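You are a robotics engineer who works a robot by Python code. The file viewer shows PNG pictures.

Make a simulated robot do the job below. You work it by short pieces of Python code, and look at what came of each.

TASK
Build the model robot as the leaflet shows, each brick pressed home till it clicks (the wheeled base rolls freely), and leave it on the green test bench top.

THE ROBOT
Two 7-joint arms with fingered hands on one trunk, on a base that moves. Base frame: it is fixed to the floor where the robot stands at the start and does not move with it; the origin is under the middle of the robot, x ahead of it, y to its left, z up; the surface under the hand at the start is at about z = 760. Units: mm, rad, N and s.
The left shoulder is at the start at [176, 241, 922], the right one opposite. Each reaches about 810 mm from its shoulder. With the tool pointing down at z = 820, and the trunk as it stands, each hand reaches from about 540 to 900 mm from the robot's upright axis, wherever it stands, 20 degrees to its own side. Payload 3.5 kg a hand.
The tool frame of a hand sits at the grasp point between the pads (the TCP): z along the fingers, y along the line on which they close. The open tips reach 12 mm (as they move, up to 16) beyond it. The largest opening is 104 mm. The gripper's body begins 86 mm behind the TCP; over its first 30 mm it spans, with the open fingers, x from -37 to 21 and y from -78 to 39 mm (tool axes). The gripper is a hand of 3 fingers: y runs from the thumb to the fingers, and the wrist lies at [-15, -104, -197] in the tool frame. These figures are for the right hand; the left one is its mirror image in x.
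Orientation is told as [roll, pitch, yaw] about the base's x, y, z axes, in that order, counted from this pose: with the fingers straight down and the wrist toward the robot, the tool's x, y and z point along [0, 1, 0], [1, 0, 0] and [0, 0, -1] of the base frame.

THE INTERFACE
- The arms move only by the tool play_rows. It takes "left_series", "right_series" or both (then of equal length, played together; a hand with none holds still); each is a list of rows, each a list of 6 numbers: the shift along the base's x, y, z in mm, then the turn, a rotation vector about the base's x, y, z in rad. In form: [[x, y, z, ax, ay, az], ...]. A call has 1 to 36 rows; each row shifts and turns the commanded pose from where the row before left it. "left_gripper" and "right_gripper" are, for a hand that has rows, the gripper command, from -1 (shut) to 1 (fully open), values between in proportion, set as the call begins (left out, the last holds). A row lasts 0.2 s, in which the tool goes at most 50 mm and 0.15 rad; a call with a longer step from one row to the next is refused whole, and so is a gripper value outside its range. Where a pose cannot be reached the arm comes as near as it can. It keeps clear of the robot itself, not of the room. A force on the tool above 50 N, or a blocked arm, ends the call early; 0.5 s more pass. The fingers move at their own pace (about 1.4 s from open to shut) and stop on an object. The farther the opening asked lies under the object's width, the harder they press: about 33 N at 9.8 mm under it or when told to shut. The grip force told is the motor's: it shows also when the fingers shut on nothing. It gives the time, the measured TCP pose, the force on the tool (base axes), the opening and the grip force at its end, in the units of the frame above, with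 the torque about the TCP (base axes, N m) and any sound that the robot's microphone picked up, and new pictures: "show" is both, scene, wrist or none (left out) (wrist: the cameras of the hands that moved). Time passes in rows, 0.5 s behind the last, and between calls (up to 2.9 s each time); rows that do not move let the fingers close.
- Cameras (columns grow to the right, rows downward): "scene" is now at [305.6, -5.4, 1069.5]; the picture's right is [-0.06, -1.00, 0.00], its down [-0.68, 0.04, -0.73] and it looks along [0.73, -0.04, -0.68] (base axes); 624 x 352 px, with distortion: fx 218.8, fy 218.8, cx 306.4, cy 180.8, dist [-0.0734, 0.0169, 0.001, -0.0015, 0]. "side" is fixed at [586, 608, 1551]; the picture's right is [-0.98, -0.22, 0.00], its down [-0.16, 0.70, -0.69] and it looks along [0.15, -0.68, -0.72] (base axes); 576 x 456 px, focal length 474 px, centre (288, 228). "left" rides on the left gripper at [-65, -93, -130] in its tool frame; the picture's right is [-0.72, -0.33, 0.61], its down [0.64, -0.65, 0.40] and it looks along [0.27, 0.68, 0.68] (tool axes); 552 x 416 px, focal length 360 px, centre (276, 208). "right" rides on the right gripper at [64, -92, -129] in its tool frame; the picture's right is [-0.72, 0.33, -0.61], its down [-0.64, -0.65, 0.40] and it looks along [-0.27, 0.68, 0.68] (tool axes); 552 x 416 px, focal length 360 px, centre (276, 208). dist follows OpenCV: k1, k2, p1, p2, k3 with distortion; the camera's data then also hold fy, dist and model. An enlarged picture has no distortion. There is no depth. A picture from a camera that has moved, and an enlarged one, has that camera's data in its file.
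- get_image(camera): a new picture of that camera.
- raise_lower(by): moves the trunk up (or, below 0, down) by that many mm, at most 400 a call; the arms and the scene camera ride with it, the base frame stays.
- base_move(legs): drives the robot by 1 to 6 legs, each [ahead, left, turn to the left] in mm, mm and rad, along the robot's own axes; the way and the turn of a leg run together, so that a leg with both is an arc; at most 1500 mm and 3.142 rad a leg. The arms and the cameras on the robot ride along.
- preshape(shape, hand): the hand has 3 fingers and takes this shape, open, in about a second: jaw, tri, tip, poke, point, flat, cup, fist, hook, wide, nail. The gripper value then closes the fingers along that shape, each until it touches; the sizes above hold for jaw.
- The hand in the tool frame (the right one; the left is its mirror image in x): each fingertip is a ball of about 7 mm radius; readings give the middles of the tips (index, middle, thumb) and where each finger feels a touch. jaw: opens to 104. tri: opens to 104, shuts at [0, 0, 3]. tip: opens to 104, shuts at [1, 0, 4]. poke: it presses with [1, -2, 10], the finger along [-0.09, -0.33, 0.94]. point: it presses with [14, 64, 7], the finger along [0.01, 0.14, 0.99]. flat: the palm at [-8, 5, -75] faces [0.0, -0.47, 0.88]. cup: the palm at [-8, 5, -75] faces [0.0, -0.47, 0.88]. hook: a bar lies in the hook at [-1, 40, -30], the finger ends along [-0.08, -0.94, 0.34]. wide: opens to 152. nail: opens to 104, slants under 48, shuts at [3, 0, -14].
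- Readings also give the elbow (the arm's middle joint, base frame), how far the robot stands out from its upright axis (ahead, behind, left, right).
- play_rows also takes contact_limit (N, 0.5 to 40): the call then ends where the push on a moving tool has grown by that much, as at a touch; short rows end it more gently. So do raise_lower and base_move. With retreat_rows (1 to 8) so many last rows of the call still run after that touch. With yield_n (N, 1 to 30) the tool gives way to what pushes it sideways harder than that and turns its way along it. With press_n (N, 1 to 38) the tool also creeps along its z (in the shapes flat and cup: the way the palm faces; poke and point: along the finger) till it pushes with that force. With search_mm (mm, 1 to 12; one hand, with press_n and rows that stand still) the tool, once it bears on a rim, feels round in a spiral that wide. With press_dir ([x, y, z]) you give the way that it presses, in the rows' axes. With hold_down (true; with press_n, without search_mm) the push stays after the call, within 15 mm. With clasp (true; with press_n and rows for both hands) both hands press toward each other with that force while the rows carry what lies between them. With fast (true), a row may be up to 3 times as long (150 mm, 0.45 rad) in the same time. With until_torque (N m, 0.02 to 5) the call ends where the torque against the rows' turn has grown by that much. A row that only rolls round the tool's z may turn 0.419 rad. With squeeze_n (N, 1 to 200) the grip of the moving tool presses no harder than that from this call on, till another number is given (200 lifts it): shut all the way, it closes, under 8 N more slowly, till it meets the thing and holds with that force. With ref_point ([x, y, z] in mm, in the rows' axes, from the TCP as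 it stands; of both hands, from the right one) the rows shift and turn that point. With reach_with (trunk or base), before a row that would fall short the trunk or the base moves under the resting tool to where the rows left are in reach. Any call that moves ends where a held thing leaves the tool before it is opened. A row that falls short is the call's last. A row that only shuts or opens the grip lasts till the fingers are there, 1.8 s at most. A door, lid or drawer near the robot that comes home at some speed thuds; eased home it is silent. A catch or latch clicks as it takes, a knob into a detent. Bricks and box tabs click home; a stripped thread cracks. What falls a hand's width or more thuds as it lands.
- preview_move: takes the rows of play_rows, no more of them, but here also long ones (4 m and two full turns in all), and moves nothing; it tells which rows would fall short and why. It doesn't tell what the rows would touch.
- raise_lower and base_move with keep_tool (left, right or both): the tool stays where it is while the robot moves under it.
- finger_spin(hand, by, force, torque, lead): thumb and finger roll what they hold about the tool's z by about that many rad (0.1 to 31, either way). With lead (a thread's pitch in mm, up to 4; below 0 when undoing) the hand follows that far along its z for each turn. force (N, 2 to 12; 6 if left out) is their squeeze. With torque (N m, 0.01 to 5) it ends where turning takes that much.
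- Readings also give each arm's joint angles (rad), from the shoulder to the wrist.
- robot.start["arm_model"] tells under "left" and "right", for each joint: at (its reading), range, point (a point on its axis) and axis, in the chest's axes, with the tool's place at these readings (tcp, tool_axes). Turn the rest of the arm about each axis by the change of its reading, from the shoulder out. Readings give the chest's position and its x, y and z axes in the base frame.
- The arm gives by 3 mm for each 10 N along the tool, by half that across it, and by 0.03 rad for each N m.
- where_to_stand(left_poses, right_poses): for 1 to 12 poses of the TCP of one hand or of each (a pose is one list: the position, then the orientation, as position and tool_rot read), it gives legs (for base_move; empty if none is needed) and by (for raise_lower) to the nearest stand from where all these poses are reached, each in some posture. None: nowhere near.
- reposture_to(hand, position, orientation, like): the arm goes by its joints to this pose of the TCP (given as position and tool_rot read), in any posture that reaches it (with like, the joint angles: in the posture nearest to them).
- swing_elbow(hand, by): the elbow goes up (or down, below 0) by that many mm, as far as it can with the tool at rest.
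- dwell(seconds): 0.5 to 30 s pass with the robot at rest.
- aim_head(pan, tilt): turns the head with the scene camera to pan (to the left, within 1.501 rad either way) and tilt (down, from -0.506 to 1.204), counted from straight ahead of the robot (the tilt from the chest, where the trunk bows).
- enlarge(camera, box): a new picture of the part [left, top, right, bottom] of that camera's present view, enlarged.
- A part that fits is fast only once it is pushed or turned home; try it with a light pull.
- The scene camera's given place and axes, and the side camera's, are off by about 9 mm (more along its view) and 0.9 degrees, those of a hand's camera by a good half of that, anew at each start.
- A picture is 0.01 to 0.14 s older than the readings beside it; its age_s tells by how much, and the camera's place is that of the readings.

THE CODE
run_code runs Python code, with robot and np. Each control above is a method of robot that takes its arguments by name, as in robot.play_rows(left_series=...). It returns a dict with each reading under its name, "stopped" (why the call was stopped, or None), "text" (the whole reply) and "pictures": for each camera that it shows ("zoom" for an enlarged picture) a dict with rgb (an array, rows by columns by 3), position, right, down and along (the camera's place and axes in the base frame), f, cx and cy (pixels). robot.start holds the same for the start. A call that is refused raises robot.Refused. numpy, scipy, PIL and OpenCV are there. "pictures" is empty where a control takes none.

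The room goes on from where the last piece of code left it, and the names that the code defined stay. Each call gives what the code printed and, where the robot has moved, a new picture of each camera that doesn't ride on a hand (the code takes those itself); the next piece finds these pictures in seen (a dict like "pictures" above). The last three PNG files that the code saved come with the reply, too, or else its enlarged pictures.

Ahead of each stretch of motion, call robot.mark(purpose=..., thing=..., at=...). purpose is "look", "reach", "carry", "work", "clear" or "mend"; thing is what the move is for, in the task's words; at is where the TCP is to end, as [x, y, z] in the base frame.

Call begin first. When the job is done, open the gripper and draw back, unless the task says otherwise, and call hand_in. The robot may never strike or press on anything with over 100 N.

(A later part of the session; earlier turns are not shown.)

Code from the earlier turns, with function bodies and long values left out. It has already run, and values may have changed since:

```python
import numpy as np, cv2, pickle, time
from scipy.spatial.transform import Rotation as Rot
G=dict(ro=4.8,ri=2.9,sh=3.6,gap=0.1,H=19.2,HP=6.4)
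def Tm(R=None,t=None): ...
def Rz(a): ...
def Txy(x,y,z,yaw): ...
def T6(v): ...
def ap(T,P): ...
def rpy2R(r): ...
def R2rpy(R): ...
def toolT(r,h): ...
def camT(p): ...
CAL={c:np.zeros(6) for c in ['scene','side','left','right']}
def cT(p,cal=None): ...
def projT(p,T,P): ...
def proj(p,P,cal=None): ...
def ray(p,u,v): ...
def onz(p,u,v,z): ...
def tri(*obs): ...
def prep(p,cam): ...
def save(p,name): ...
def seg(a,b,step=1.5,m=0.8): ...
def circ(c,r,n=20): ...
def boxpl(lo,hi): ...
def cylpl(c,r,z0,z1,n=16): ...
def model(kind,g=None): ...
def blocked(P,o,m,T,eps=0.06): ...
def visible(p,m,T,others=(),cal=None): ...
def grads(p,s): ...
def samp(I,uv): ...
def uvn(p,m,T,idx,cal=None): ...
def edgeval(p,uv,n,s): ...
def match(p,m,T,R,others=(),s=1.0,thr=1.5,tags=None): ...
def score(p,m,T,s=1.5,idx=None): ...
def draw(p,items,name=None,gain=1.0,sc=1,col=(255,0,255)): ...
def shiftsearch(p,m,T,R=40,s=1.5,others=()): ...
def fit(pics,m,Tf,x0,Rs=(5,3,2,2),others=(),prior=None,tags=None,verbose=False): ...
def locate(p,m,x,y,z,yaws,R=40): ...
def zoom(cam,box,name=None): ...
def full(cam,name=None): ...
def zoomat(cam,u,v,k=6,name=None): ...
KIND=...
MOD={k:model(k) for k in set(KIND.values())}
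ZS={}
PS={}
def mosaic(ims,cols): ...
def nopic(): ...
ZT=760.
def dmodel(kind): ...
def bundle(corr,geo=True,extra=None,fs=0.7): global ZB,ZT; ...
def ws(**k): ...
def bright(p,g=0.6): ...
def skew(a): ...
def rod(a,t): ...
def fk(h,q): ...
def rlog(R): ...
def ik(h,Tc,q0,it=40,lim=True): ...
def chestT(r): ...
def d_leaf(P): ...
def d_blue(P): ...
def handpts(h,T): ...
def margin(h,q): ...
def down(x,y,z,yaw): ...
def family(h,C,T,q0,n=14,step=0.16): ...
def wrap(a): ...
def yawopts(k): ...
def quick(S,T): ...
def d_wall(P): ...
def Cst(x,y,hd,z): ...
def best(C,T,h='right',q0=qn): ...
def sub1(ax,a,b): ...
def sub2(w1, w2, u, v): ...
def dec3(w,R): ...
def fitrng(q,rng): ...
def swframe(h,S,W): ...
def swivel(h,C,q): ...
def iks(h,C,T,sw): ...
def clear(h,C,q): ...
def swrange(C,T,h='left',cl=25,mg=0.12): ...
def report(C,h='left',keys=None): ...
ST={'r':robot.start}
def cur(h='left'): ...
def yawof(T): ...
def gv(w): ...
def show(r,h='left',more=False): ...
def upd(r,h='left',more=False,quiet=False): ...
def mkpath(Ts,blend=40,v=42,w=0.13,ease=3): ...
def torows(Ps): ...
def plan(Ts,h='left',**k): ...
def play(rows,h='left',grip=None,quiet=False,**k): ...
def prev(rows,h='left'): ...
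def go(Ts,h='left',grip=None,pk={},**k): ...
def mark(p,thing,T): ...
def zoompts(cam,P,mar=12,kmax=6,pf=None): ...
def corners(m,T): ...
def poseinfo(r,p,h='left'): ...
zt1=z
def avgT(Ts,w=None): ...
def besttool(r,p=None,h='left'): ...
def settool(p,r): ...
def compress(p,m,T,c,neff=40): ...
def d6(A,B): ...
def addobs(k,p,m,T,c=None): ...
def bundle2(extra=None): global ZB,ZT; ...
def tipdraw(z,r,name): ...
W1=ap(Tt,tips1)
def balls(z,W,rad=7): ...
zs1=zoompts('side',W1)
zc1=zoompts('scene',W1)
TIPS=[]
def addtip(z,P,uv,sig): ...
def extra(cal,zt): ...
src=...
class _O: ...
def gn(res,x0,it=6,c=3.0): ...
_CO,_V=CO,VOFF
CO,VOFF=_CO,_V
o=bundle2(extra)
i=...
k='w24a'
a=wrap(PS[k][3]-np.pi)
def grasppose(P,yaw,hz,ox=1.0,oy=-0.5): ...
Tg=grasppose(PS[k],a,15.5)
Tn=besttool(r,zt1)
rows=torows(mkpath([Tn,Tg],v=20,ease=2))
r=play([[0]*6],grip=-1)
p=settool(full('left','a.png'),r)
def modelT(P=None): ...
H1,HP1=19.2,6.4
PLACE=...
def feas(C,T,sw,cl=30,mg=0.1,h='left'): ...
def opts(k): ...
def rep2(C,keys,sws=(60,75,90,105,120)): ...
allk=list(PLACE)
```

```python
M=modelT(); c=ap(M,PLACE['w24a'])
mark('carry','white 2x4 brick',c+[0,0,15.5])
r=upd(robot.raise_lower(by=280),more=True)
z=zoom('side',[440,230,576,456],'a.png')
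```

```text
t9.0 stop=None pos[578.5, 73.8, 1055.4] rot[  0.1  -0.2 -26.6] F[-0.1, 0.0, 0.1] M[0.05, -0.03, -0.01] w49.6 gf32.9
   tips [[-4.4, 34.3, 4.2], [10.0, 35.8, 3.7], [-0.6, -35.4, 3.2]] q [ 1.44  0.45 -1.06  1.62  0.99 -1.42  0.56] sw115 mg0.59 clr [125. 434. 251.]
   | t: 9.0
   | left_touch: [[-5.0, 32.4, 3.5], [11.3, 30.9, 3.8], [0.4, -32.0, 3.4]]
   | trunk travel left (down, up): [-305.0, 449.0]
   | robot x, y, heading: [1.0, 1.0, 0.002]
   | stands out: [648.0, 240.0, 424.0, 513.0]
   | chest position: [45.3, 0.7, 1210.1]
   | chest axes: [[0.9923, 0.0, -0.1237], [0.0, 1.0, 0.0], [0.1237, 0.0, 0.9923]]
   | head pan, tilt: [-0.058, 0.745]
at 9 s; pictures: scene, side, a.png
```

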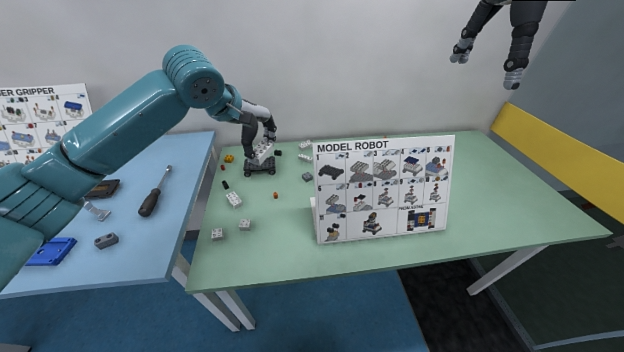

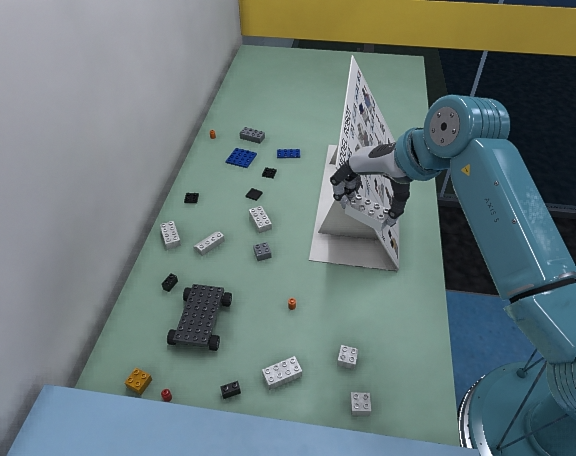

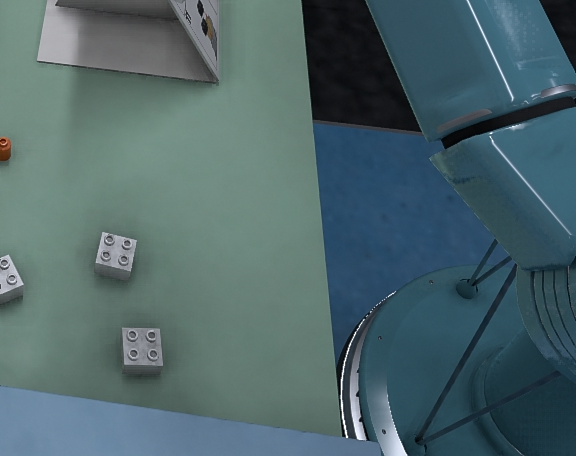

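```python
pf=settool(full('left'),r)
z=settool(zoom('left',[200,180,380,390],'a.png'),r); zh=z
zs=zoompts('side',ap(pf['tool'],[[0,45,10],[0,-45,10],[0,0,-50]]),mar=10); save(zs,'b.png')
m=MOD['24']
Tb0=Tm(np.array([[0,1,0],[1,0,0],[0,0,-1.]]),[1,-0.5,15.5])
x,info=fit([z],m,lambda v:z['tool']@Tb0@T6(v),np.zeros(6),Rs=(12,8,5,3,2),prior=[5,5,5,.2,.2,.2]); print(x[:3].round(2),np.degrees(x[3:]).round(2),info)
draw(z,[(m,z['tool']@Tb0@T6(x))],'a.png')
```

```text
[ 0.47  1.41 -1.03] [ 1.25 -0.59  0.83] {'n': 454, 'nvis': 564, 'med': 0.23410166603327637, 'inl': 0.9779735682819384}
at 9 s; pictures: b.png, a.png
```

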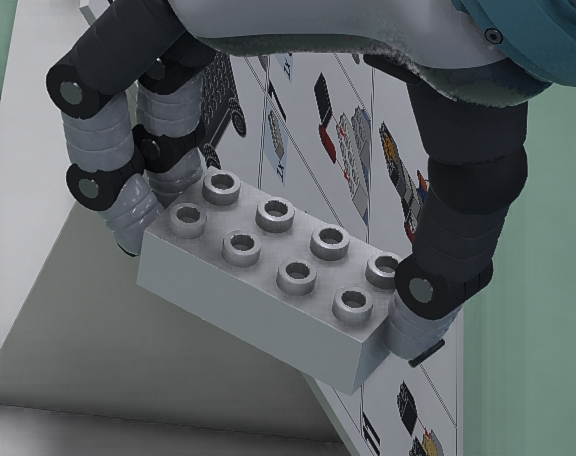

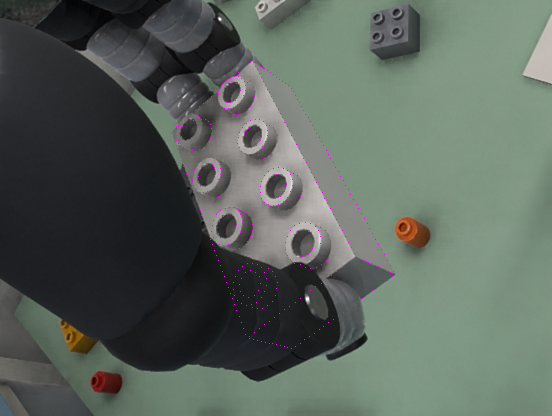

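```python
def Cst(x,y,hd,z):
    th=max(0,np.interp(z,[932,1210,1314,2000],[0.4547,0.124,0,0]))
    R=Rz(np.radians(hd)); return Tm(R@rod(np.array([0,1.,0]),th),np.array([x,y,z])+R@np.array([362*np.sin(th),0,0]))
sc=full('scene'); 
print('blue front corner',onz(sc,168,279,847).round(0),'green',onz(sc,186,288,ZT).round(0),onz(sc,611,233,ZT).round(0),'legs',onz(sc,236,331,0).round(0),onz(sc,252,329,0).round(0),onz(sc,470,293,0).round(0))
print(ws(left_poses=[[1120,-100,850,0,0,0]]),ws(left_poses=[[1100,-400,850,0,0,-0.5]]))
rep2(Cst(280,-80,-22,1210),['w24a','w24b','w24c','slope','w24d'])
rep2(Cst(290,-170,-32,1210),[k for k in allk if k not in('w24a','w24b','w24c','slope')])
z=zoomat('scene',436,165,6,'a.png')
```

```text
blue front corner [373. 306. 847.] green [384. 302. 760.] [  467. -1045.   760.] legs [436. 357.   0.] [442. 272.   0.] [  537. -1011.     0.]
legs: [[300.0, -75.0, 0.0], [0.0, 0.0, -1.047]]
by: -100.0 legs: [[300.0, -300.0, 0.0], [0.0, 0.0, -1.047]]
by: -100.0
shoulder [ 430.  119. 1208.]
 w24a    ||  4:XXXXX/.XXXX 94:XXX../XXX.. -86:XXXXX/XXXXX
 w24b  37:XXXXX -143:XXXX.  ||  4:XXXXX/.XXXX 94:XXX../XXX.. -86:XXXXX/XXXXX
 w24c  -54:XXXXX  ||  4:XXXXX/.XXXX 94:XXX../XX... -86:XXXXX/XXXXX
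 slope 57:XXXXX  ||  4:XXXXX/.XXXX 94:XXX../XX... -86:XXXXX/XXXXX
 w24d    ||  4:.XXXX/.XXXX 94:XXX../XX... -86:XXXXX/XXXXX
shoulder [ 472.   -0. 1208.]
 b24     ||  4:..XXX/...XX 94:XXXX./.XX.. -86:XXXXX/.XXXX
 b44   -9:XXX..  ||  4:..XXX/..XXX 94:XXX../.XX.. -86:XXXXX/..XXX
 g22   122:XX... -148:XXXXX -58:XXXXX  ||  4:..XXX/..XXX 94:XXX../.XX.. -86:XXXXX/..XXX
 o1    -90:.XXXX -60:..XXX -30:..XXX 0:..XXX 30:XXXXX 120:XX...  ||  4:..XXX/..XXX 94:XXX../.X... -86:.XXXX/..XXX
 o2      ||  4:.XXXX/..XXX 94:XXX../.XX.. -86:XXXXX/.XXXX
 w24d  -56:XXXXX  ||  4:..XXX/...XX 94:.XXX./.XX.. -86:XXXXX/..XXX
 red   0:.XXXX  ||  4:..XXX/...XX 94:.XX../..X.. -86:.XXXX/..XXX
 tile  75:XXX.. -105:XXXXX -15:XXXX.  ||  4:..XXX/...XX 94:.XXX./..X.. -86:XXXXX/..XXX
 w22a  177:.XX.. -93:..XXX -3:..X..  ||  4:..XXX/...XX 94:.XX../.X... -86:.XXXX/..XXX
 k22a  -93:XXXX. -3:XXX..  ||  4:..XXX/...XX 94:.XX../..... -86:.XXXX/..XXX
 w22b  11:..X.. 101:..XXX -169:..X..  ||  4:..XXX/...XX 94:.XX../..... -86:.XXXX/..XXX
 k22b  11:XXXX.  ||  4:...XX/...XX 94:.X.../..... -86:..XXX/..XXX
 g24     ||  4:...XX/...XX 94:.X.../..... -86:..XXX/...XX
 y22   -14:XXXXX  ||  4:...XX/...XX -86:..XXX/...XX
 k12a  75:XXXXX  ||  4:...XX/...XX 94:.X.../..... -86:..XXX/...XX
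 k12b  32:..XXX -148:XXXX.  ||  4:...XX/...XX -86:..XXX/...XX
at 9 s; pictures: scene, side, a.png
```

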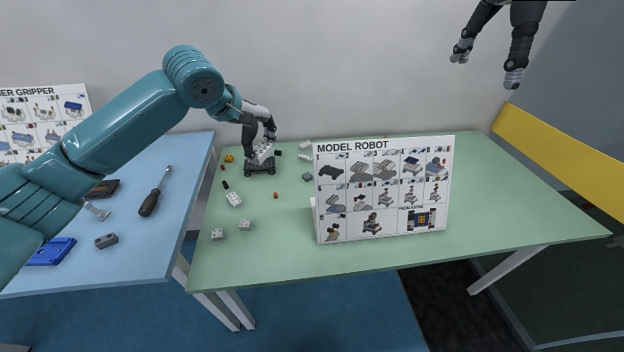

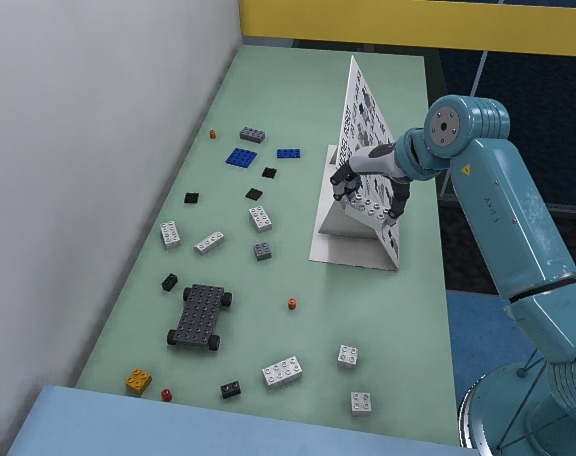

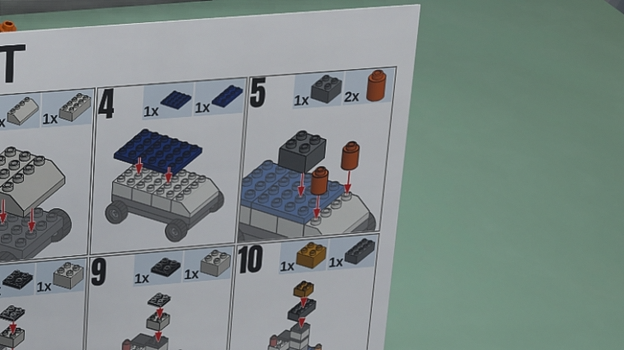

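```python
mark('carry','white 2x4 brick',c+[0,0,15.5])
r=upd(robot.base_move(legs=[[280,-30,0]]),more=True)
pf=settool(full('left','a.png'),r)
```

```text
t11.3 stop=None pos[859.7, 43.7, 1056.0] rot[ -0.1  -0.1 -26.8] F[-1.2, 0.2, 0.1] M[0.02, 0.01, 0.0] w49.6 gf32.5
   tips [[-4.4, 34.3, 4.2], [10.0, 35.8, 3.7], [-0.6, -35.4, 3.2]] q [ 1.44  0.45 -1.06  1.62  1.   -1.42  0.56] sw115 mg0.59 clr [178. 156. 252.]
   | t: 11.3
   | left_touch: [[-5.0, 31.7, 4.0], [10.4, 30.4, 3.6], [-0.3, -31.9, 3.3]]
   | trunk travel left (down, up): [-305.0, 449.0]
   | robot x, y, heading: [279.0, -28.7, -0.005]
   | stands out: [648.0, 240.0, 424.0, 513.0]
   | chest position: [325.6, -30.4, 1211.0]
   | chest axes: [[0.9923, -0.0032, -0.1242], [0.0032, 1.0, 0.0001], [0.1242, -0.0005, 0.9923]]
   | head pan, tilt: [-0.058, 0.745]
at 11 s; pictures: scene, side, a.png
```

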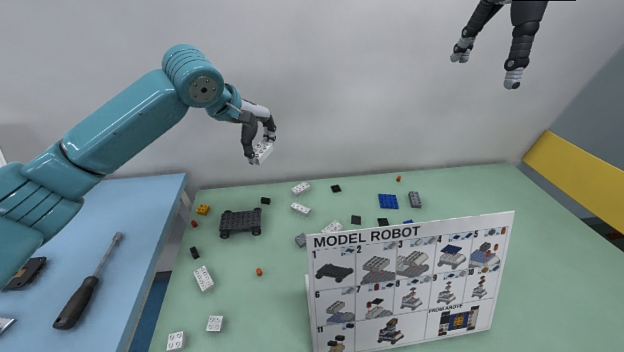

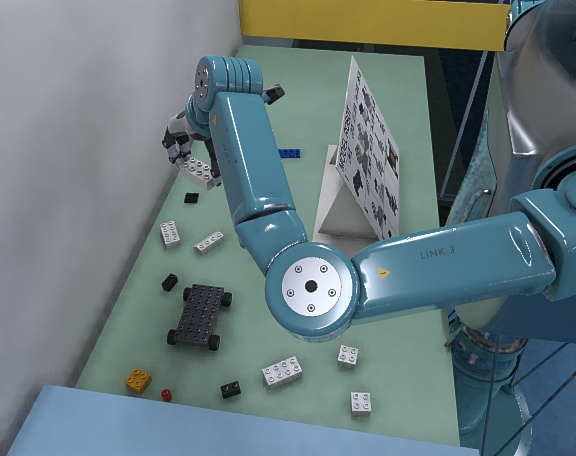

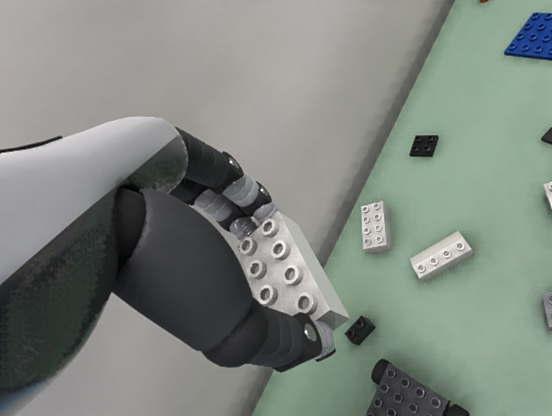

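```python
lib6=r'''
RP=np.array([[0,1,0],[1,0,0],[0,0,-1.]])
def merge(items):
    P=[];D=[];tag=[];S=[]
    for m,T in items:
        P.append(ap(T,m['P'])); D.append(m['D']@T[:3,:3].T); tag.append(m['tag'])
        for N,d in m['S']: N2=N@T[:3,:3].T; S.append((N2,d+N2@T[:3,3]))
    P=np.vstack(P);D=np.vstack(D);tag=np.concatenate(tag); keep=np.ones(len(P),bool)
    for N,d in S: keep&=~((P@N.T<d-0.15).all(1))
    return dict(kind='asm',P=P[keep],D=D[keep],tag=tag[keep],S=S,typ='b',h=0,a=64,b=32)
BUILT=[]
TH={k:np.pi/2 for k in PLACE}; TH['k12a']=TH['k12b']=0.
def seatT(k,th=None): return Txy(PLACE[k][0],PLACE[k][1],PLACE[k][2]+SEAT0,TH[k] if th is None else th)
SEAT0=0.5
def asm(): return merge([(MOD['base'],Txy(0,0,-G['HB'],0))]+[(MOD[KIND[k]],seatT(k)) for k in BUILT])
def handspheres(r):
    i,m_,t=np.array(r['left_fingertips'],float); L=[]
    def chain(pts,rs):
        for (a,ra),(b,rb) in zip(zip(pts[:-1],rs[:-1]),zip(pts[1:],rs[1:])):
            for s in np.linspace(0,1,5): L.append((np.array(a)+s*(np.array(b)-np.array(a)),ra+s*(rb-ra)))
    chain([t+[0,-1,0],t+[0,-2,-17],[2,(t[1]-40)/2-2,-48],[6,-36,-72],[8,-34,-100]],[9,11.5,12,17,23])
    for f,x in((i,-7),(m_,12)): chain([f,[x,f[1]*0.85+15,-17],[x,f[1]*0.5+32,-48],[x,28,-85]],[7.5,10,11,14])
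    return L
def setmask(p,r,front=None,sph=None):
    H,W=p['rgb'].shape[:2]; I=np.zeros((H,W),np.uint8); C=cT(p); o=C[:3,3]; aa=np.linspace(0,6.28,24)[:,None]
    for c,rad in (sph or handspheres(r)):
        if front is not None and c[1]>front: continue
        P=ap(p['tool'],c); n=(P-o)/np.linalg.norm(P-o); e1=np.cross(n,[0.1,0.2,1]); e1/=np.linalg.norm(e1); e2=np.cross(n,e1)
        Q=P+rad*(np.cos(aa)*e1+np.sin(aa)*e2)
        if ((Q-o)@C[:3,2]).min()<5: continue
        cv2.fillPoly(I,[np.clip(proj(p,Q),-9000,9000).round().astype(np.int32)],1)
    p['mask']=I==0; return p
def outline(I,p):
    if p.get('mask') is None: return I
    I=I.copy(); e=cv2.morphologyEx(p['mask'].astype(np.uint8),cv2.MORPH_GRADIENT,np.ones((2,2),np.uint8))>0; I[e]=(255,255,0); return I
def handpic(P=None,mar=10,r=None,pf=None,box=None):
    r=r or ST['r']
    p=zoom('left',box) if box is not None else (full('left') if P is None else zoompts('left',P,mar,pf=pf))
    return None if p is None else settool(p,r)
def fitheld(k,Th0,pf,Rs=(10,6,3,2),prior=(3,3,3,.1,.1,.1),tags=None):
    m=MOD[KIND[k]]; z=handpic(corners(m,pf['tool']@Th0),pf=pf); setmask(z,ST['r'],front=0)
    x,info=fit([z],m,lambda v:z['tool']@Th0@T6(v),np.zeros(6),Rs=Rs,prior=prior,tags=tags)
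    return Th0@T6(x),z,info
def fitmodel(M0,pf,others=(),Rs=(10,6,3,2),prior=(10,10,1.0,.002,.002,.1),search=True,pts=None):
    A=asm(); setmask(pf,ST['r']); ok=visible(pf,A,M0,others); P=ap(M0,A['P'][ok])
    z=handpic(P if pts is None else pts,mar=14,pf=pf); setmask(z,ST['r'])
    if search:
        d,s=shiftsearch(z,A,M0,R=30,others=others); c=ap(M0,A['P'][visible(z,A,M0,others)]).mean(0)
        M0=M0.copy(); M0[:3,3]+=onz(z,*(proj(z,c)+d),c[2])-c
    x,info=fit([z],A,lambda v:M0@T6(v),np.zeros(6),Rs=Rs,prior=prior,others=others)
    return M0@T6(x),z,info
def flat(M):
    return Txy(M[0,3],M[1,3],MZ,np.arctan2(M[1,0],M[0,0]))
def pr(n,T): print(n,T[:3,3].round(2),np.degrees(Rot.from_matrix(T[:3,:3]).as_euler('xyz')).round(2))
def prheld(Th): D=np.linalg.inv(Tm(RP))@Th; print('held: tool xyz',Th[:3,3].round(2),'rot(part axes)',np.degrees(rlog(D[:3,:3])).round(2))
'''
open('lib6.py','w').write(lib6); exec(lib6)
M=modelT(); MZ=M[2,3]; pr('M',M)
Th=Tb0@T6(x); Th,z,info=fitheld('w24a',Th,pf); prheld(Th); print(info)
# check the frame after the drive
for k in ['w24d','slope','k22b']:
    m=MOD[KIND[k]]; zz=handpic(corners(m,Txy(*PS[k])),pf=pf); xx,info=locate(zz,m,*PS[k][:3],PS[k][3]+np.radians([-1,0,1]),R=25)
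    print(k,(xx[:2]-PS[k][:2]).round(1),np.degrees(xx[2]-PS[k][3]).round(1),round(info['inl'],2)); addobs(k,zz,m,Txy(xx[0],xx[1],PS[k][2],xx[2]))
def toolfor(k,Th,M,dz=0,du=0,dv=0,th=None): return M@Tm(None,[du,dv,dz])@seatT(k,th)@np.linalg.inv(Th)
Tg=toolfor('w24a',Th,M,14); Tw=toolfor('w24a',Th,M,70)
r=go([Tw,Tg],blend=55)
pf=handpic(); setmask(pf,r); save(outline(pf['rgb'],pf),'a.png')
```

```text
M [864.59 148.76 791.3 ] [  0.     0.   -86.27]
held: tool xyz [ 2.35 -0.09 16.51] rot(part axes) [ 1.2  -0.61  0.81]
{'n': 422, 'nvis': 424, 'med': 0.24340654574459125, 'inl': 0.9881516587677726}
w24d [-1.7  0.6] 0.1 0.98
slope [-1.3  0.5] 0.1 0.96
k22b [-1.6  0.9] -0.0 0.88
t13.4 stop=None pos[862.5, 193.7, 822.1] rot[-1.   0.7  2.7] F[-0.4, 0.1, -0.8] M[-0.01, 0.01, 0.0] w49.4 gf33.9
   tips [[-4.4, 34.3, 4.2], [10.0, 35.8, 3.7], [-0.6, -35.4, 3.2]] q [ 0.97  0.69 -1.13  1.56  0.54 -1.08  0.96] sw109 mg0.92 clr [198. 140. 132.]
   | left_touch: [[-5.5, 31.8, 4.2], [11.0, 32.5, 3.8], [-0.6, -32.6, 3.9]]
   | left joints allow a turn about the tool's z of: [1.571, -1.745]
at 13 s; pictures: scene, side, a.png
```

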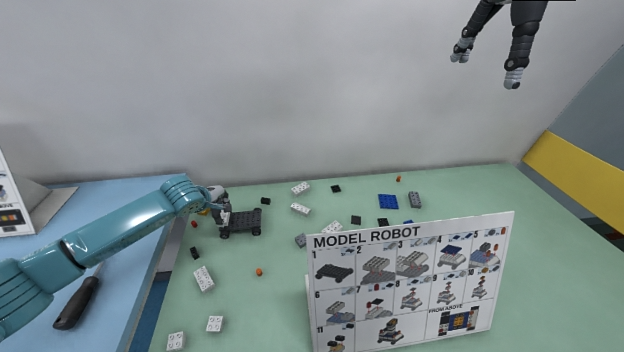

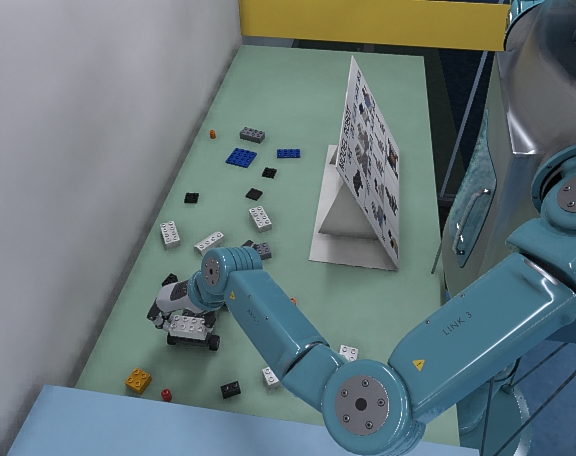

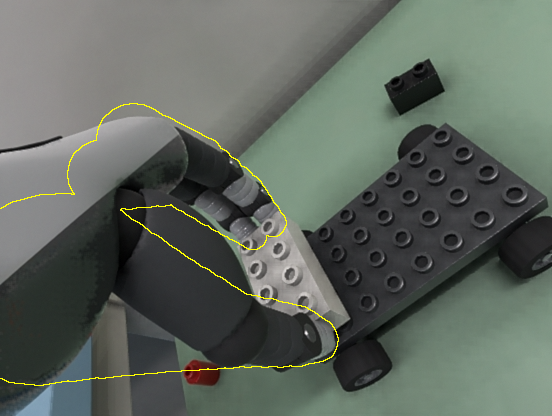

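```python
def handspheres(r):
    i,m_,t=np.array(r['left_fingertips'],float); L=[]
    def chain(pts,rs):
        for (a,ra),(b,rb) in zip(zip(pts[:-1],rs[:-1]),zip(pts[1:],rs[1:])):
            for s in np.linspace(0,1,5): L.append((np.array(a)+s*(np.array(b)-np.array(a)),ra+s*(rb-ra)))
    chain([t+[0,-1,0],t+[0,-2,-15],[0,t[1]*0.7-11,-36],[0,t[1]*0.4-16,-56],[2,-22,-80],[6,-25,-100]],[9.5,11.5,12.5,18,21,23])
    for f,x in((i,-7),(m_,12)): chain([f,[x,f[1]*0.85+15,-17],[x,f[1]*0.5+32,-48],[x,28,-85]],[7.5,10,11,14])
    return L
def measure(k,Th,M,name='a.png',th=None,**kw):
    pf=handpic()
    Th,z1,i1=fitheld(k,Th,pf,**kw); prheld(Th)
    held=(MOD[KIND[k]],pf['tool']@Th)
    M2,z2,i2=fitmodel(M,pf,[held]); pr('M',M2)
    print('fits',{a:round(b,2) for a,b in i1.items()},{a:round(b,2) for a,b in i2.items()})
    rel=np.linalg.inv(M2@Tm(None,seatT(k)[:3,3]))@held[1]; rel[:3,:3]=rel[:3,:3]@Rz(-(TH[k] if th is None else th))
    pr('part rel. seat (u,v,z)',rel)
    if name: save(np.hstack([outline(draw(z1,[held],gain=0.8),z1),outline(draw(z2,[(asm(),M2),held],gain=0.7),z2)]),name)
    return Th,M2,pf['tool'],rel
Th,M2,Tn,rel=measure('w24a',Th,M)
# cross-check with the side camera
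zs=zoomat('side',195,320,6); m=MOD['24']
x,info=fit([zs],m,lambda v:Tn@Th@T6(v),np.zeros(6),prior=[5,5,.3,.003,.003,.1],Rs=(8,5,3,2)); 
pr('side: rel',np.linalg.inv(M@seatT('w24a'))@Tn@Th@T6(x)); print(info); draw(zs,[(m,Tn@Th@T6(x))],'b.png')
```

```text
held: tool xyz [ 2.22 -0.34 16.19] rot(part axes) [ 1.13 -0.4   0.77]
M [863.24 147.83 791.51] [ 2.500e-01  1.000e-02 -8.623e+01]
fits {'n': 345, 'nvis': 346, 'med': 0.25, 'inl': 0.98} {'n': 1308, 'nvis': 1345, 'med': 0.25, 'inl': 0.96}
part rel. seat (u,v,z) [ 0.11  1.4  13.94] [-0.47  0.08 -0.19]
side: rel [ 0.8   1.12 15.64] [ 0.1   0.42 -0.2 ]
{'n': 498, 'nvis': 569, 'med': 0.2675384929573641, 'inl': 0.9578313253012049}
at 13 s; pictures: a.png, b.png
```

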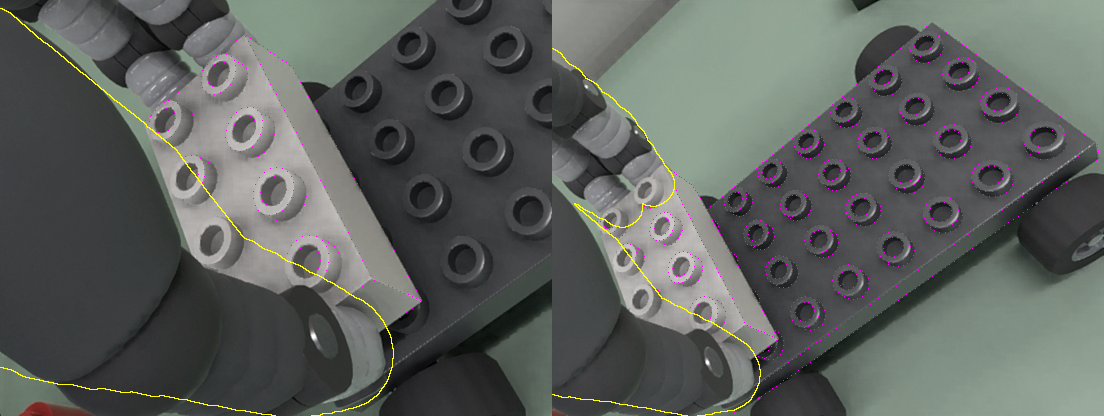

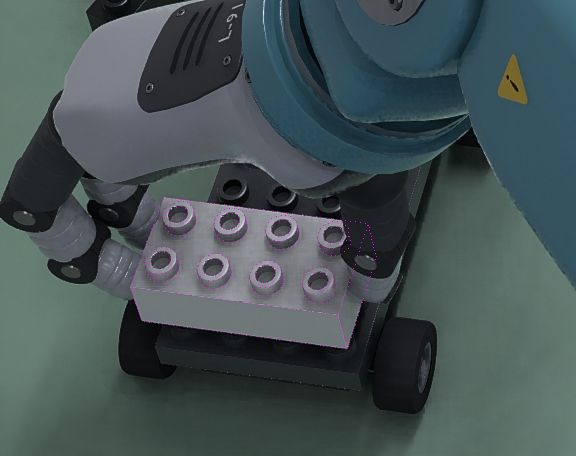

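```python
A=asm(); m=MOD['24']
zb=ZS['base']
x,info=fit([zb],A,lambda v:M@Txy(v[0],v[1],0,v[2]),np.zeros(3)); print('old side base',x.round(3),info)
zs=zoomat('side',195,320,6); msk=np.zeros(zs['rgb'].shape[:2],np.uint8); cv2.fillPoly(msk,[np.array([(150,322),(350,352),(375,320),(400,300),(400,410),(140,400)])],1); zs['mask']=msk>0
x,info=fit([zs],A,lambda v:M@Txy(v[0],v[1],0,v[2]),np.zeros(3),Rs=(5,3,2)); print('new side base',x.round(3),info); Ms=M@Txy(x[0],x[1],0,x[2])
I1=draw(zs,[(A,Ms)],gain=0.6); zs['mask']=None
for dz in (13,14,15,16):
    x,info=fit([zs],m,lambda v:M@seatT('w24a')@Txy(v[0],v[1],dz,v[2]),np.zeros(3),Rs=(8,5,3,2)); T=M@seatT('w24a')@Txy(x[0],x[1],dz,x[2]); print(dz,(np.linalg.inv(M)@T)[:3,3].round(2),round(info['med'],3))
print(np.abs(zs['rgb'].astype(int)-zoomat('side',195,320,6)['rgb']).mean())
sc=full('scene'); zc=zoompts('scene',corners(MOD['base'],Txy(*PS['base'])),mar=5,pf=sc)
save(np.hstack([I1,cv2.resize(bright(zc,0.7),None,fx=456/350,fy=456/350)[:456]]),'a.png')
```

```text
old side base [-0.087 -0.01  -0.   ] {'n': 1768, 'nvis': 1794, 'med': 0.25118172149884066, 'inl': 0.9440045248868778}
new side base [-0.034  0.049  0.   ] {'n': 173, 'nvis': 188, 'med': 0.29187592767855347, 'inl': 0.9653179190751445}
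13 [-47.55   1.86  13.5 ] 0.273
14 [-48.14   1.5   14.5 ] 0.26
15 [-48.72   1.16  15.5 ] 0.274
16 [-49.3    0.81  16.5 ] 0.276
0.7971008974983755
at 13 s; pictures: a.png
```

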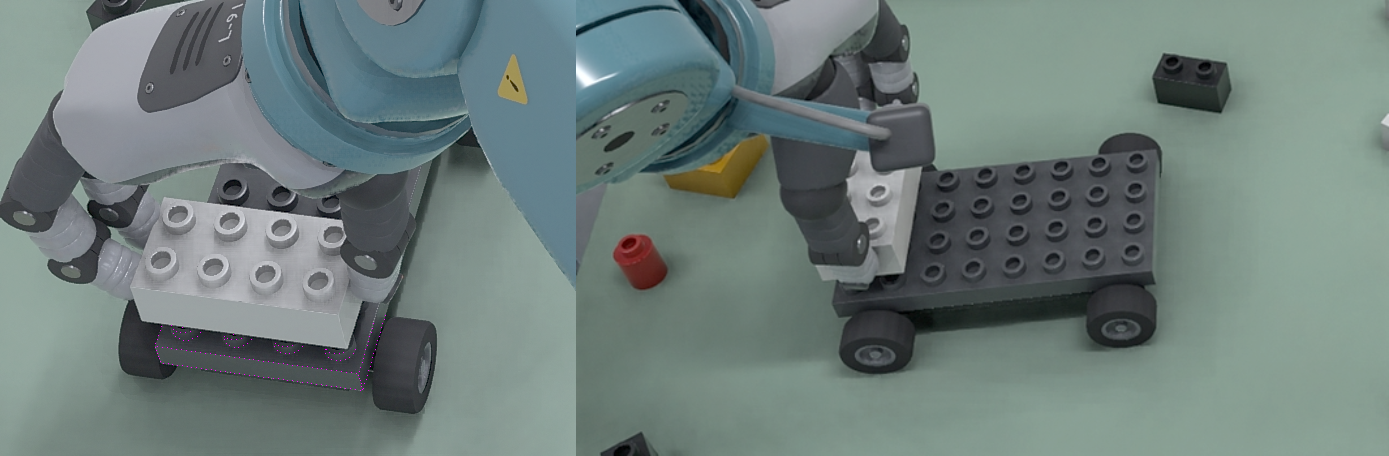

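```python
def corr_rows(k,Th,M2,Tn,dz,du=0,dv=0,th=None,v=8):
    Tg=toolfor(k,Th,M2,dz,du,dv,th); return torows(mkpath([Tn,Tg],v=v,ease=1)),Tg
rows,Tg=corr_rows('w24a',Th,M2,Tn,6)
print(np.round(rows,3))
mark('carry','white 2x4 brick',toolfor('w24a',Th,M2,0))
r=play(rows)
Th,M2,Tn,rel=measure('w24a',Th,M2,Rs=(4,2))
```

```text
[[-7.49e-01  1.90e-02 -3.97e+00 -0.00e+00 -4.00e-03  2.00e-03]
 [-7.49e-01  1.90e-02 -3.97e+00 -0.00e+00 -4.00e-03  2.00e-03]]
t14.2 stop=None pos[860.8, 194.4, 814.6] rot[-1.   0.2  2.8] F[0.0, -0.8, 0.6] M[0.0, -0.03, 0.0] w49.4 gf32.7
   tips [[-4.4, 34.3, 4.2], [10.0, 35.8, 3.7], [-0.6, -35.4, 3.2]] q [ 0.96  0.69 -1.13  1.55  0.52 -1.06  0.97] sw109 mg0.94 clr [200. 142. 129.]
   | left_touch: [[-4.8, 31.6, 3.5], [10.8, 32.2, 4.0], [0.3, -31.9, 2.7]]
   | left joints allow a turn about the tool's z of: [1.745, -1.745]
held: tool xyz [ 2.22 -0.4  16.11] rot(part axes) [ 1.19 -0.34  0.76]
M [863.58 148.05 791.8 ] [ 2.00e-01  5.00e-02 -8.62e+01]
fits {'n': 344, 'nvis': 345, 'med': 0.26, 'inl': 0.98} {'n': 1278, 'nvis': 1296, 'med': 0.25, 'inl': 0.97}
part rel. seat (u,v,z) [-0.52  0.48  6.8 ] [-0.05  0.08 -0.2 ]
at 14 s; pictures: scene, side, a.png
```

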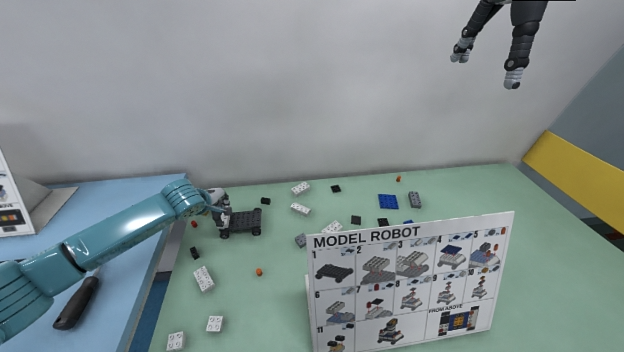

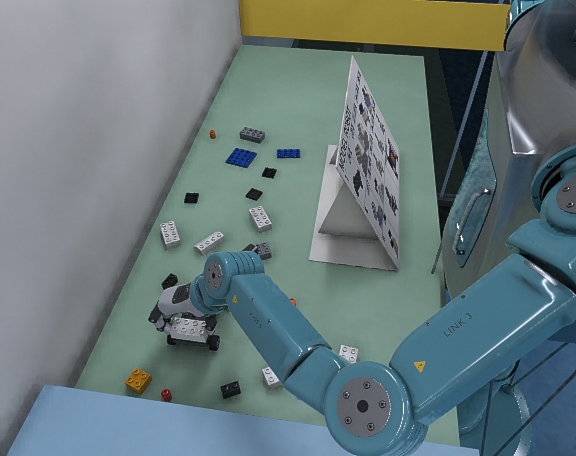

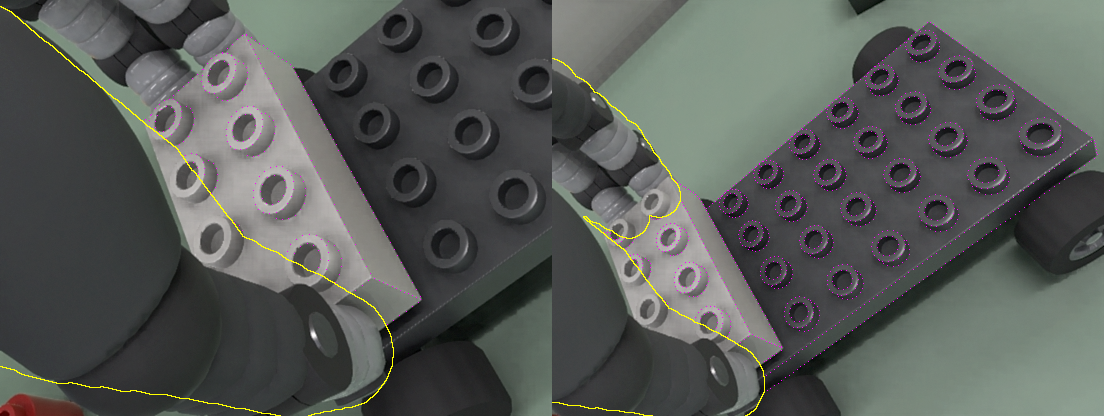

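```python
rows,Tg=corr_rows('w24a',Th,M2,Tn,5)
mark('work','white 2x4 brick',toolfor('w24a',Th,M2,0))
r=play(rows+[[0]*6]*3,press_n=5,press_dir=[0,0,-1])
Th,M2,Tn,rel=measure('w24a',Th,M2,Rs=(6,3,2))
```

```text
t15.2 stop=None pos[861.0, 194.1, 811.2] rot[-1.7  0.1  3.4] F[1.4, -0.8, 5.8] M[0.01, 0.08, 0.01] w49.4 gf33.2
   tips [[-4.4, 34.3, 4.2], [10.0, 35.8, 3.7], [-0.6, -35.4, 3.2]] q [ 0.95  0.69 -1.13  1.55  0.51 -1.05  0.98] sw109 mg0.96 clr [201. 142. 128.]
   | left_mean force: [0.28, -0.09, 4.57]
   | left_touch: [[-4.7, 32.0, 4.0], [11.1, 31.9, 4.4], [-0.1, -32.1, 3.9]]
   | left joints allow a turn about the tool's z of: [1.571, -1.745]
held: tool xyz [ 2.44 -0.41 15.83] rot(part axes) [ 1.66 -0.26  0.53]
M [864.11 148.06 791.85] [ 1.700e-01  7.000e-02 -8.602e+01]
fits {'n': 342, 'nvis': 345, 'med': 0.26, 'inl': 0.98} {'n': 1260, 'nvis': 1282, 'med': 0.25, 'inl': 0.97}
part rel. seat (u,v,z) [-0.09 -0.05  3.62] [ 0.06 -0.08 -0.1 ]
at 15 s; pictures: scene, side, a.png
```

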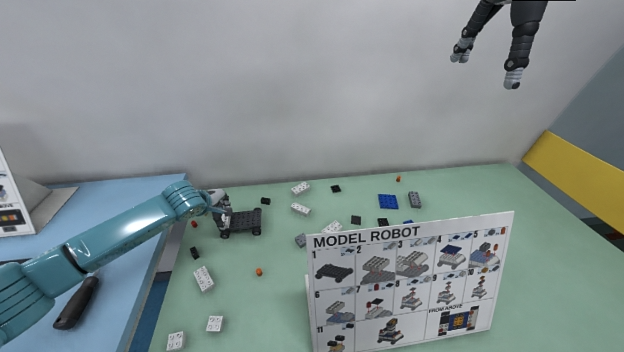

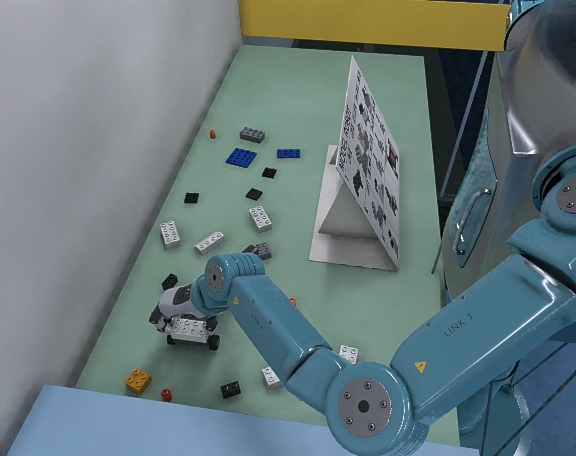

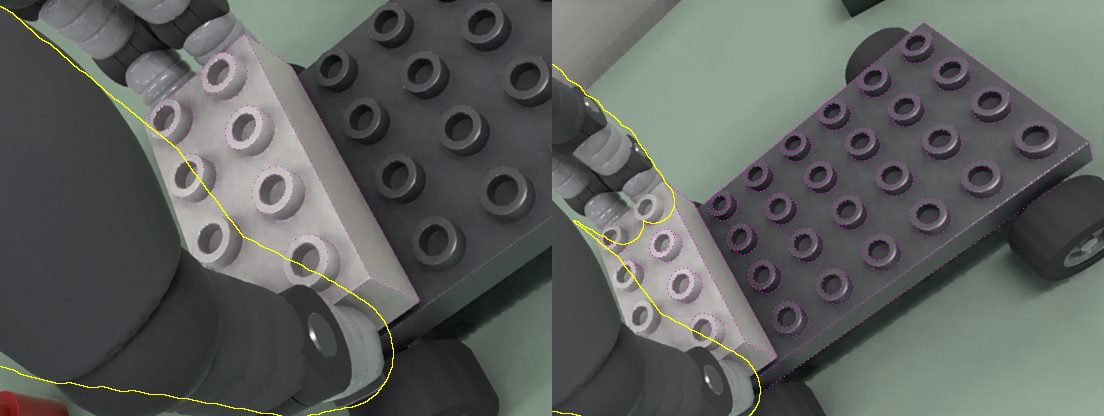

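```python
r=play([[0]*6]*5,press_n=20,press_dir=[0,0,-1])
Th,M2,Tn,rel=measure('w24a',Th,M2,Rs=(8,4,2))
```

```text
t16.4 stop=None pos[861.9, 192.2, 810.4] rot[-1.7 -0.2  3.3] F[-2.1, -0.3, 19.3] M[0.05, 0.06, 0.0] w49.7 gf33.3
   tips [[-5.1, 34.5, 4.5], [10.9, 34.9, 3.5], [-0.5, -37.2, 2.8]] q [ 0.94  0.68 -1.12  1.53  0.5  -1.04  0.98] sw110 mg0.97 clr [201. 142. 127.]
   | left_mean force: [-2.56, -0.25, 15.27]
   | left_touch: [[-6.1, 31.4, 4.5], [10.9, 29.7, 2.6], [0.1, -33.4, 2.7]]
   | left joints allow a turn about the tool's z of: [1.571, -1.745]
held: tool xyz [ 2.94 -1.34 14.94] rot(part axes) [ 3.59 -0.28  0.48]
M [863.48 146.62 792.13] [ 1.300e-01  7.000e-02 -8.609e+01]
fits {'n': 346, 'nvis': 348, 'med': 0.26, 'inl': 0.96} {'n': 1256, 'nvis': 1280, 'med': 0.25, 'inl': 0.97}
part rel. seat (u,v,z) [-0.14  0.09  2.74] [ 0.42  1.75 -0.13]
at 16 s; pictures: scene, side, a.png
```

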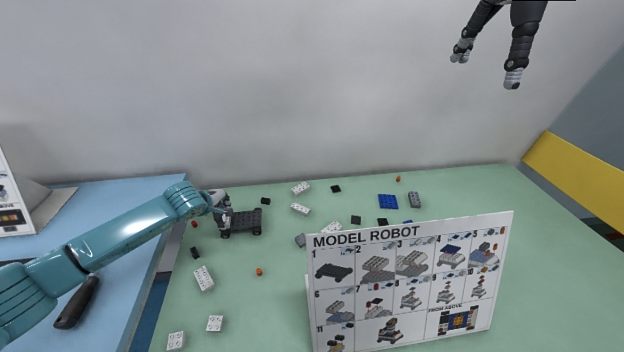

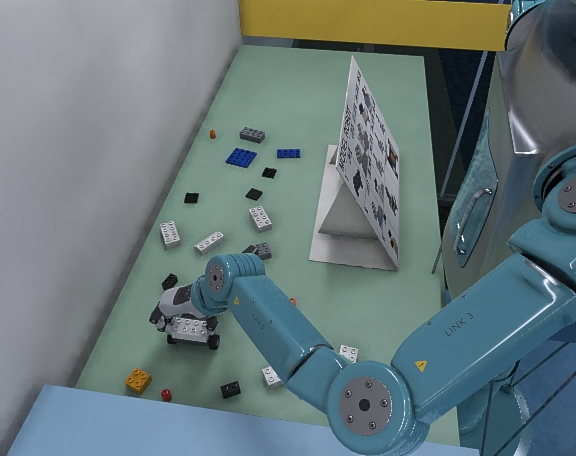

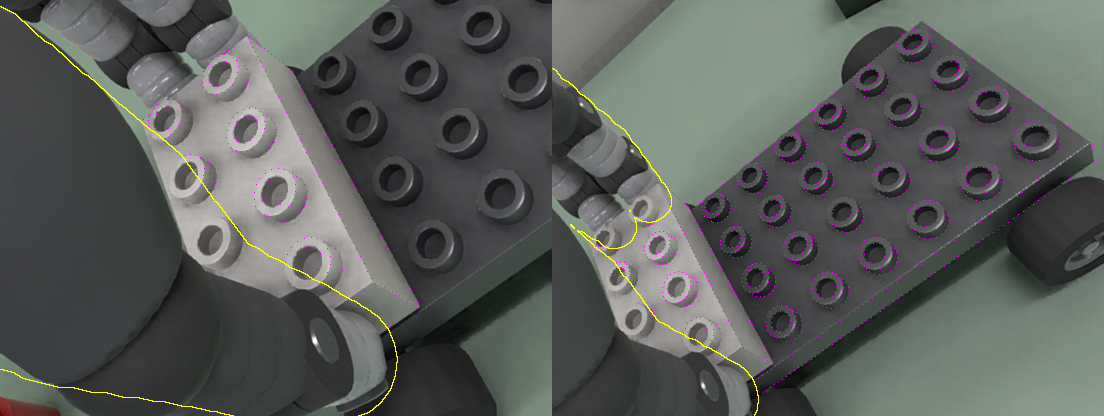

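```python
r=play([[0]*6]*5,press_n=32,press_dir=[0,0,-1])
Th,M2,Tn,rel=measure('w24a',Th,M2,Rs=(12,8,4,2))
```

```text
t17.8 stop=None pos[862.3, 192.2, 805.1] rot[-1.7 -1.   3.2] F[-3.7, 0.0, 29.9] M[0.01, 0.0, 0.01] w49.6 gf32.8
   tips [[-4.8, 33.1, 3.8], [11.2, 32.7, 3.2], [1.0, -38.6, 3.6]] q [ 0.93  0.67 -1.12  1.52  0.48 -1.02  0.99] sw110 mg0.99 clr [203. 140. 126.]
   | left_mean force: [-3.61, -0.34, 26.23]
   | left_touch: [[-4.0, 31.0, 2.7], [11.2, 28.6, 3.1], [1.2, -33.2, 3.3]]
   | left joints allow a turn about the tool's z of: [1.571, -1.745]
   | heard: click
held: tool xyz [ 2.52 -2.71 12.48] rot(part axes) [1.75 0.96 0.5 ]
M [863.44 145.84 791.95] [ 1.500e-01  5.000e-02 -8.617e+01]
fits {'n': 336, 'nvis': 339, 'med': 0.26, 'inl': 0.96} {'n': 1264, 'nvis': 1273, 'med': 0.25, 'inl': 0.97}
part rel. seat (u,v,z) [-0.14  0.08  0.14] [-0.09 -0.05 -0.16]
at 18 s; pictures: scene, side, a.png
```

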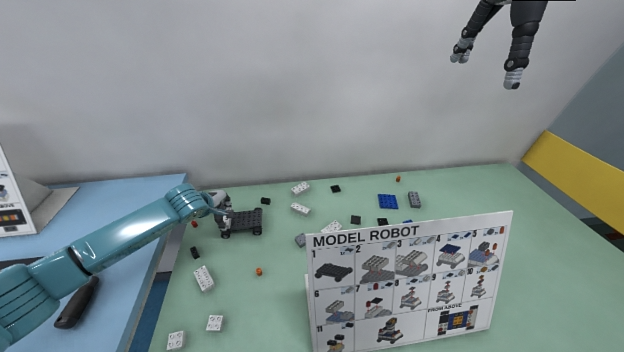

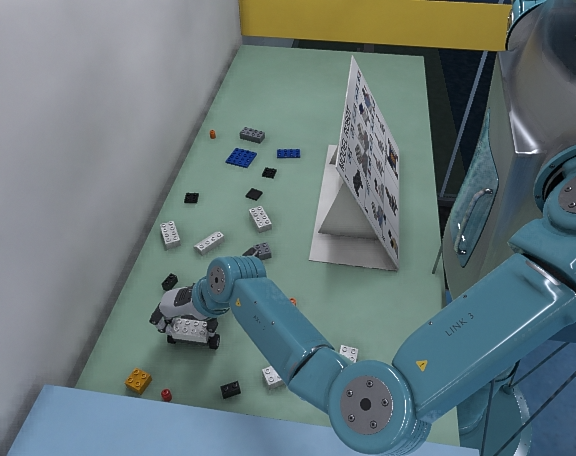

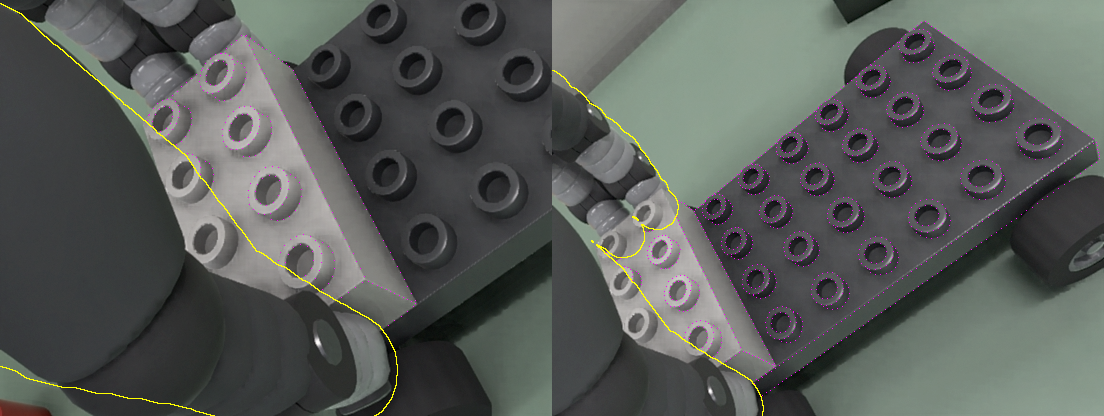

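```python
G['H']=19.2; G['HP']=6.36; G['lip']=6.4; SEAT0=0.0
for kd in MOD: MOD[kd]=model(kd)
ZP=ZT-0.58   # underside of loose parts
for k in PS:
    if k!='base': PS[k][2]=ZP
BUILT.append('w24a'); M=flat(M2)
mark('clear','white 2x4 brick',cur()[:3,3]+[0,0,50])
r=play([[0,0,7,0,0,0]])
nopic()
```

```text
t18.5 stop=None pos[863.5, 191.6, 805.8] rot[-1.8 -1.   3.2] F[0.3, -0.1, 18.5] M[0.01, -0.08, 0.05] w49.7 gf33.0
   tips [[-4.8, 33.1, 3.8], [10.1, 34.4, 2.7], [0.0, -38.0, 2.9]] q [ 0.93  0.67 -1.12  1.52  0.48 -1.02  0.99] sw110 mg0.98 clr [203. 140. 125.]
   | left_touch: [[-4.6, 30.1, 4.5], [11.4, 29.9, 3.0], [1.6, -33.5, 2.8]]
   | left joints allow a turn about the tool's z of: [1.571, -1.745]
at 19 s; pictures: scene, side, z.png
```

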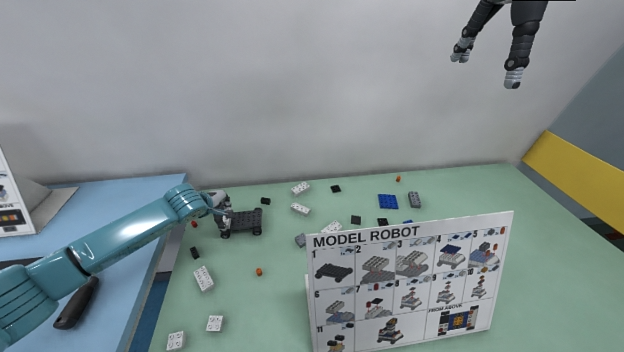

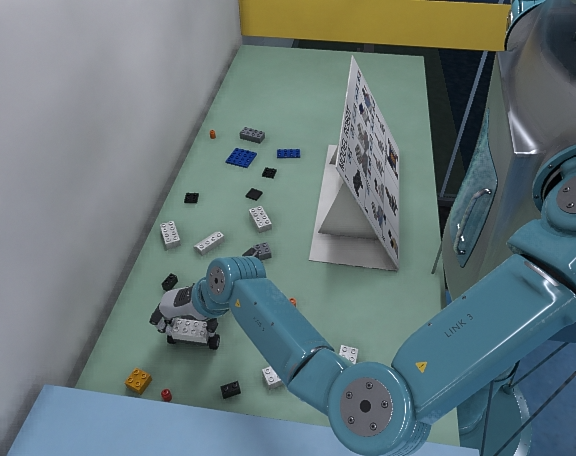

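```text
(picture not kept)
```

```python
r=play([[0,0,10,0,0,0]])
nopic()
```

```text
t19.4 stop=None pos[860.4, 194.6, 805.5] rot[-1.6 -0.6  3.3] F[1.7, 0.5, 2.2] M[0.0, -0.23, 0.02] w49.8 gf33.0
   tips [[-4.3, 33.9, 4.1], [10.1, 34.4, 2.7], [0.0, -38.0, 2.9]] q [ 0.93  0.68 -1.12  1.54  0.48 -1.03  0.99] sw110 mg0.97 clr [203. 142. 124.]
   | left_touch: [[-4.8, 30.2, 4.3], [11.6, 29.2, 2.8], [0.7, -33.6, 3.0]]
   | left joints allow a turn about the tool's z of: [1.571, -1.745]
at 19 s; pictures: scene, side, z.png
```

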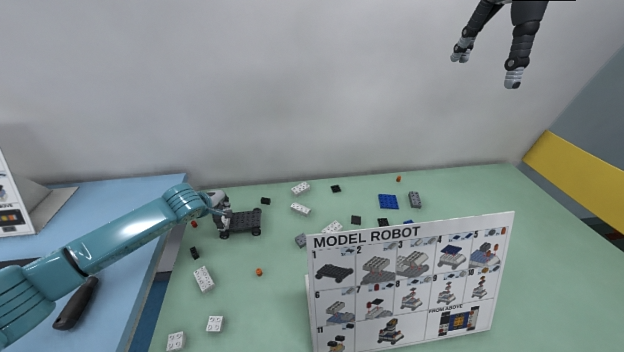

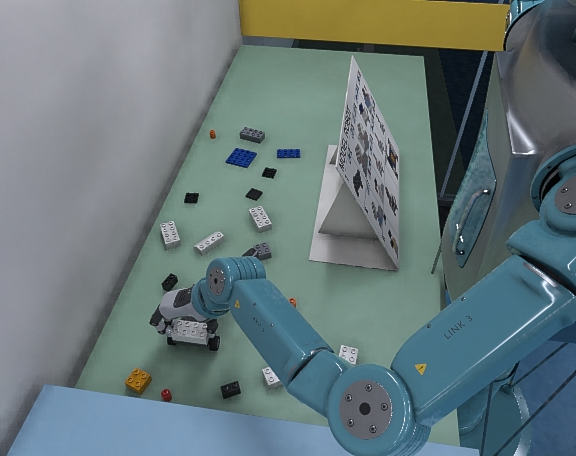

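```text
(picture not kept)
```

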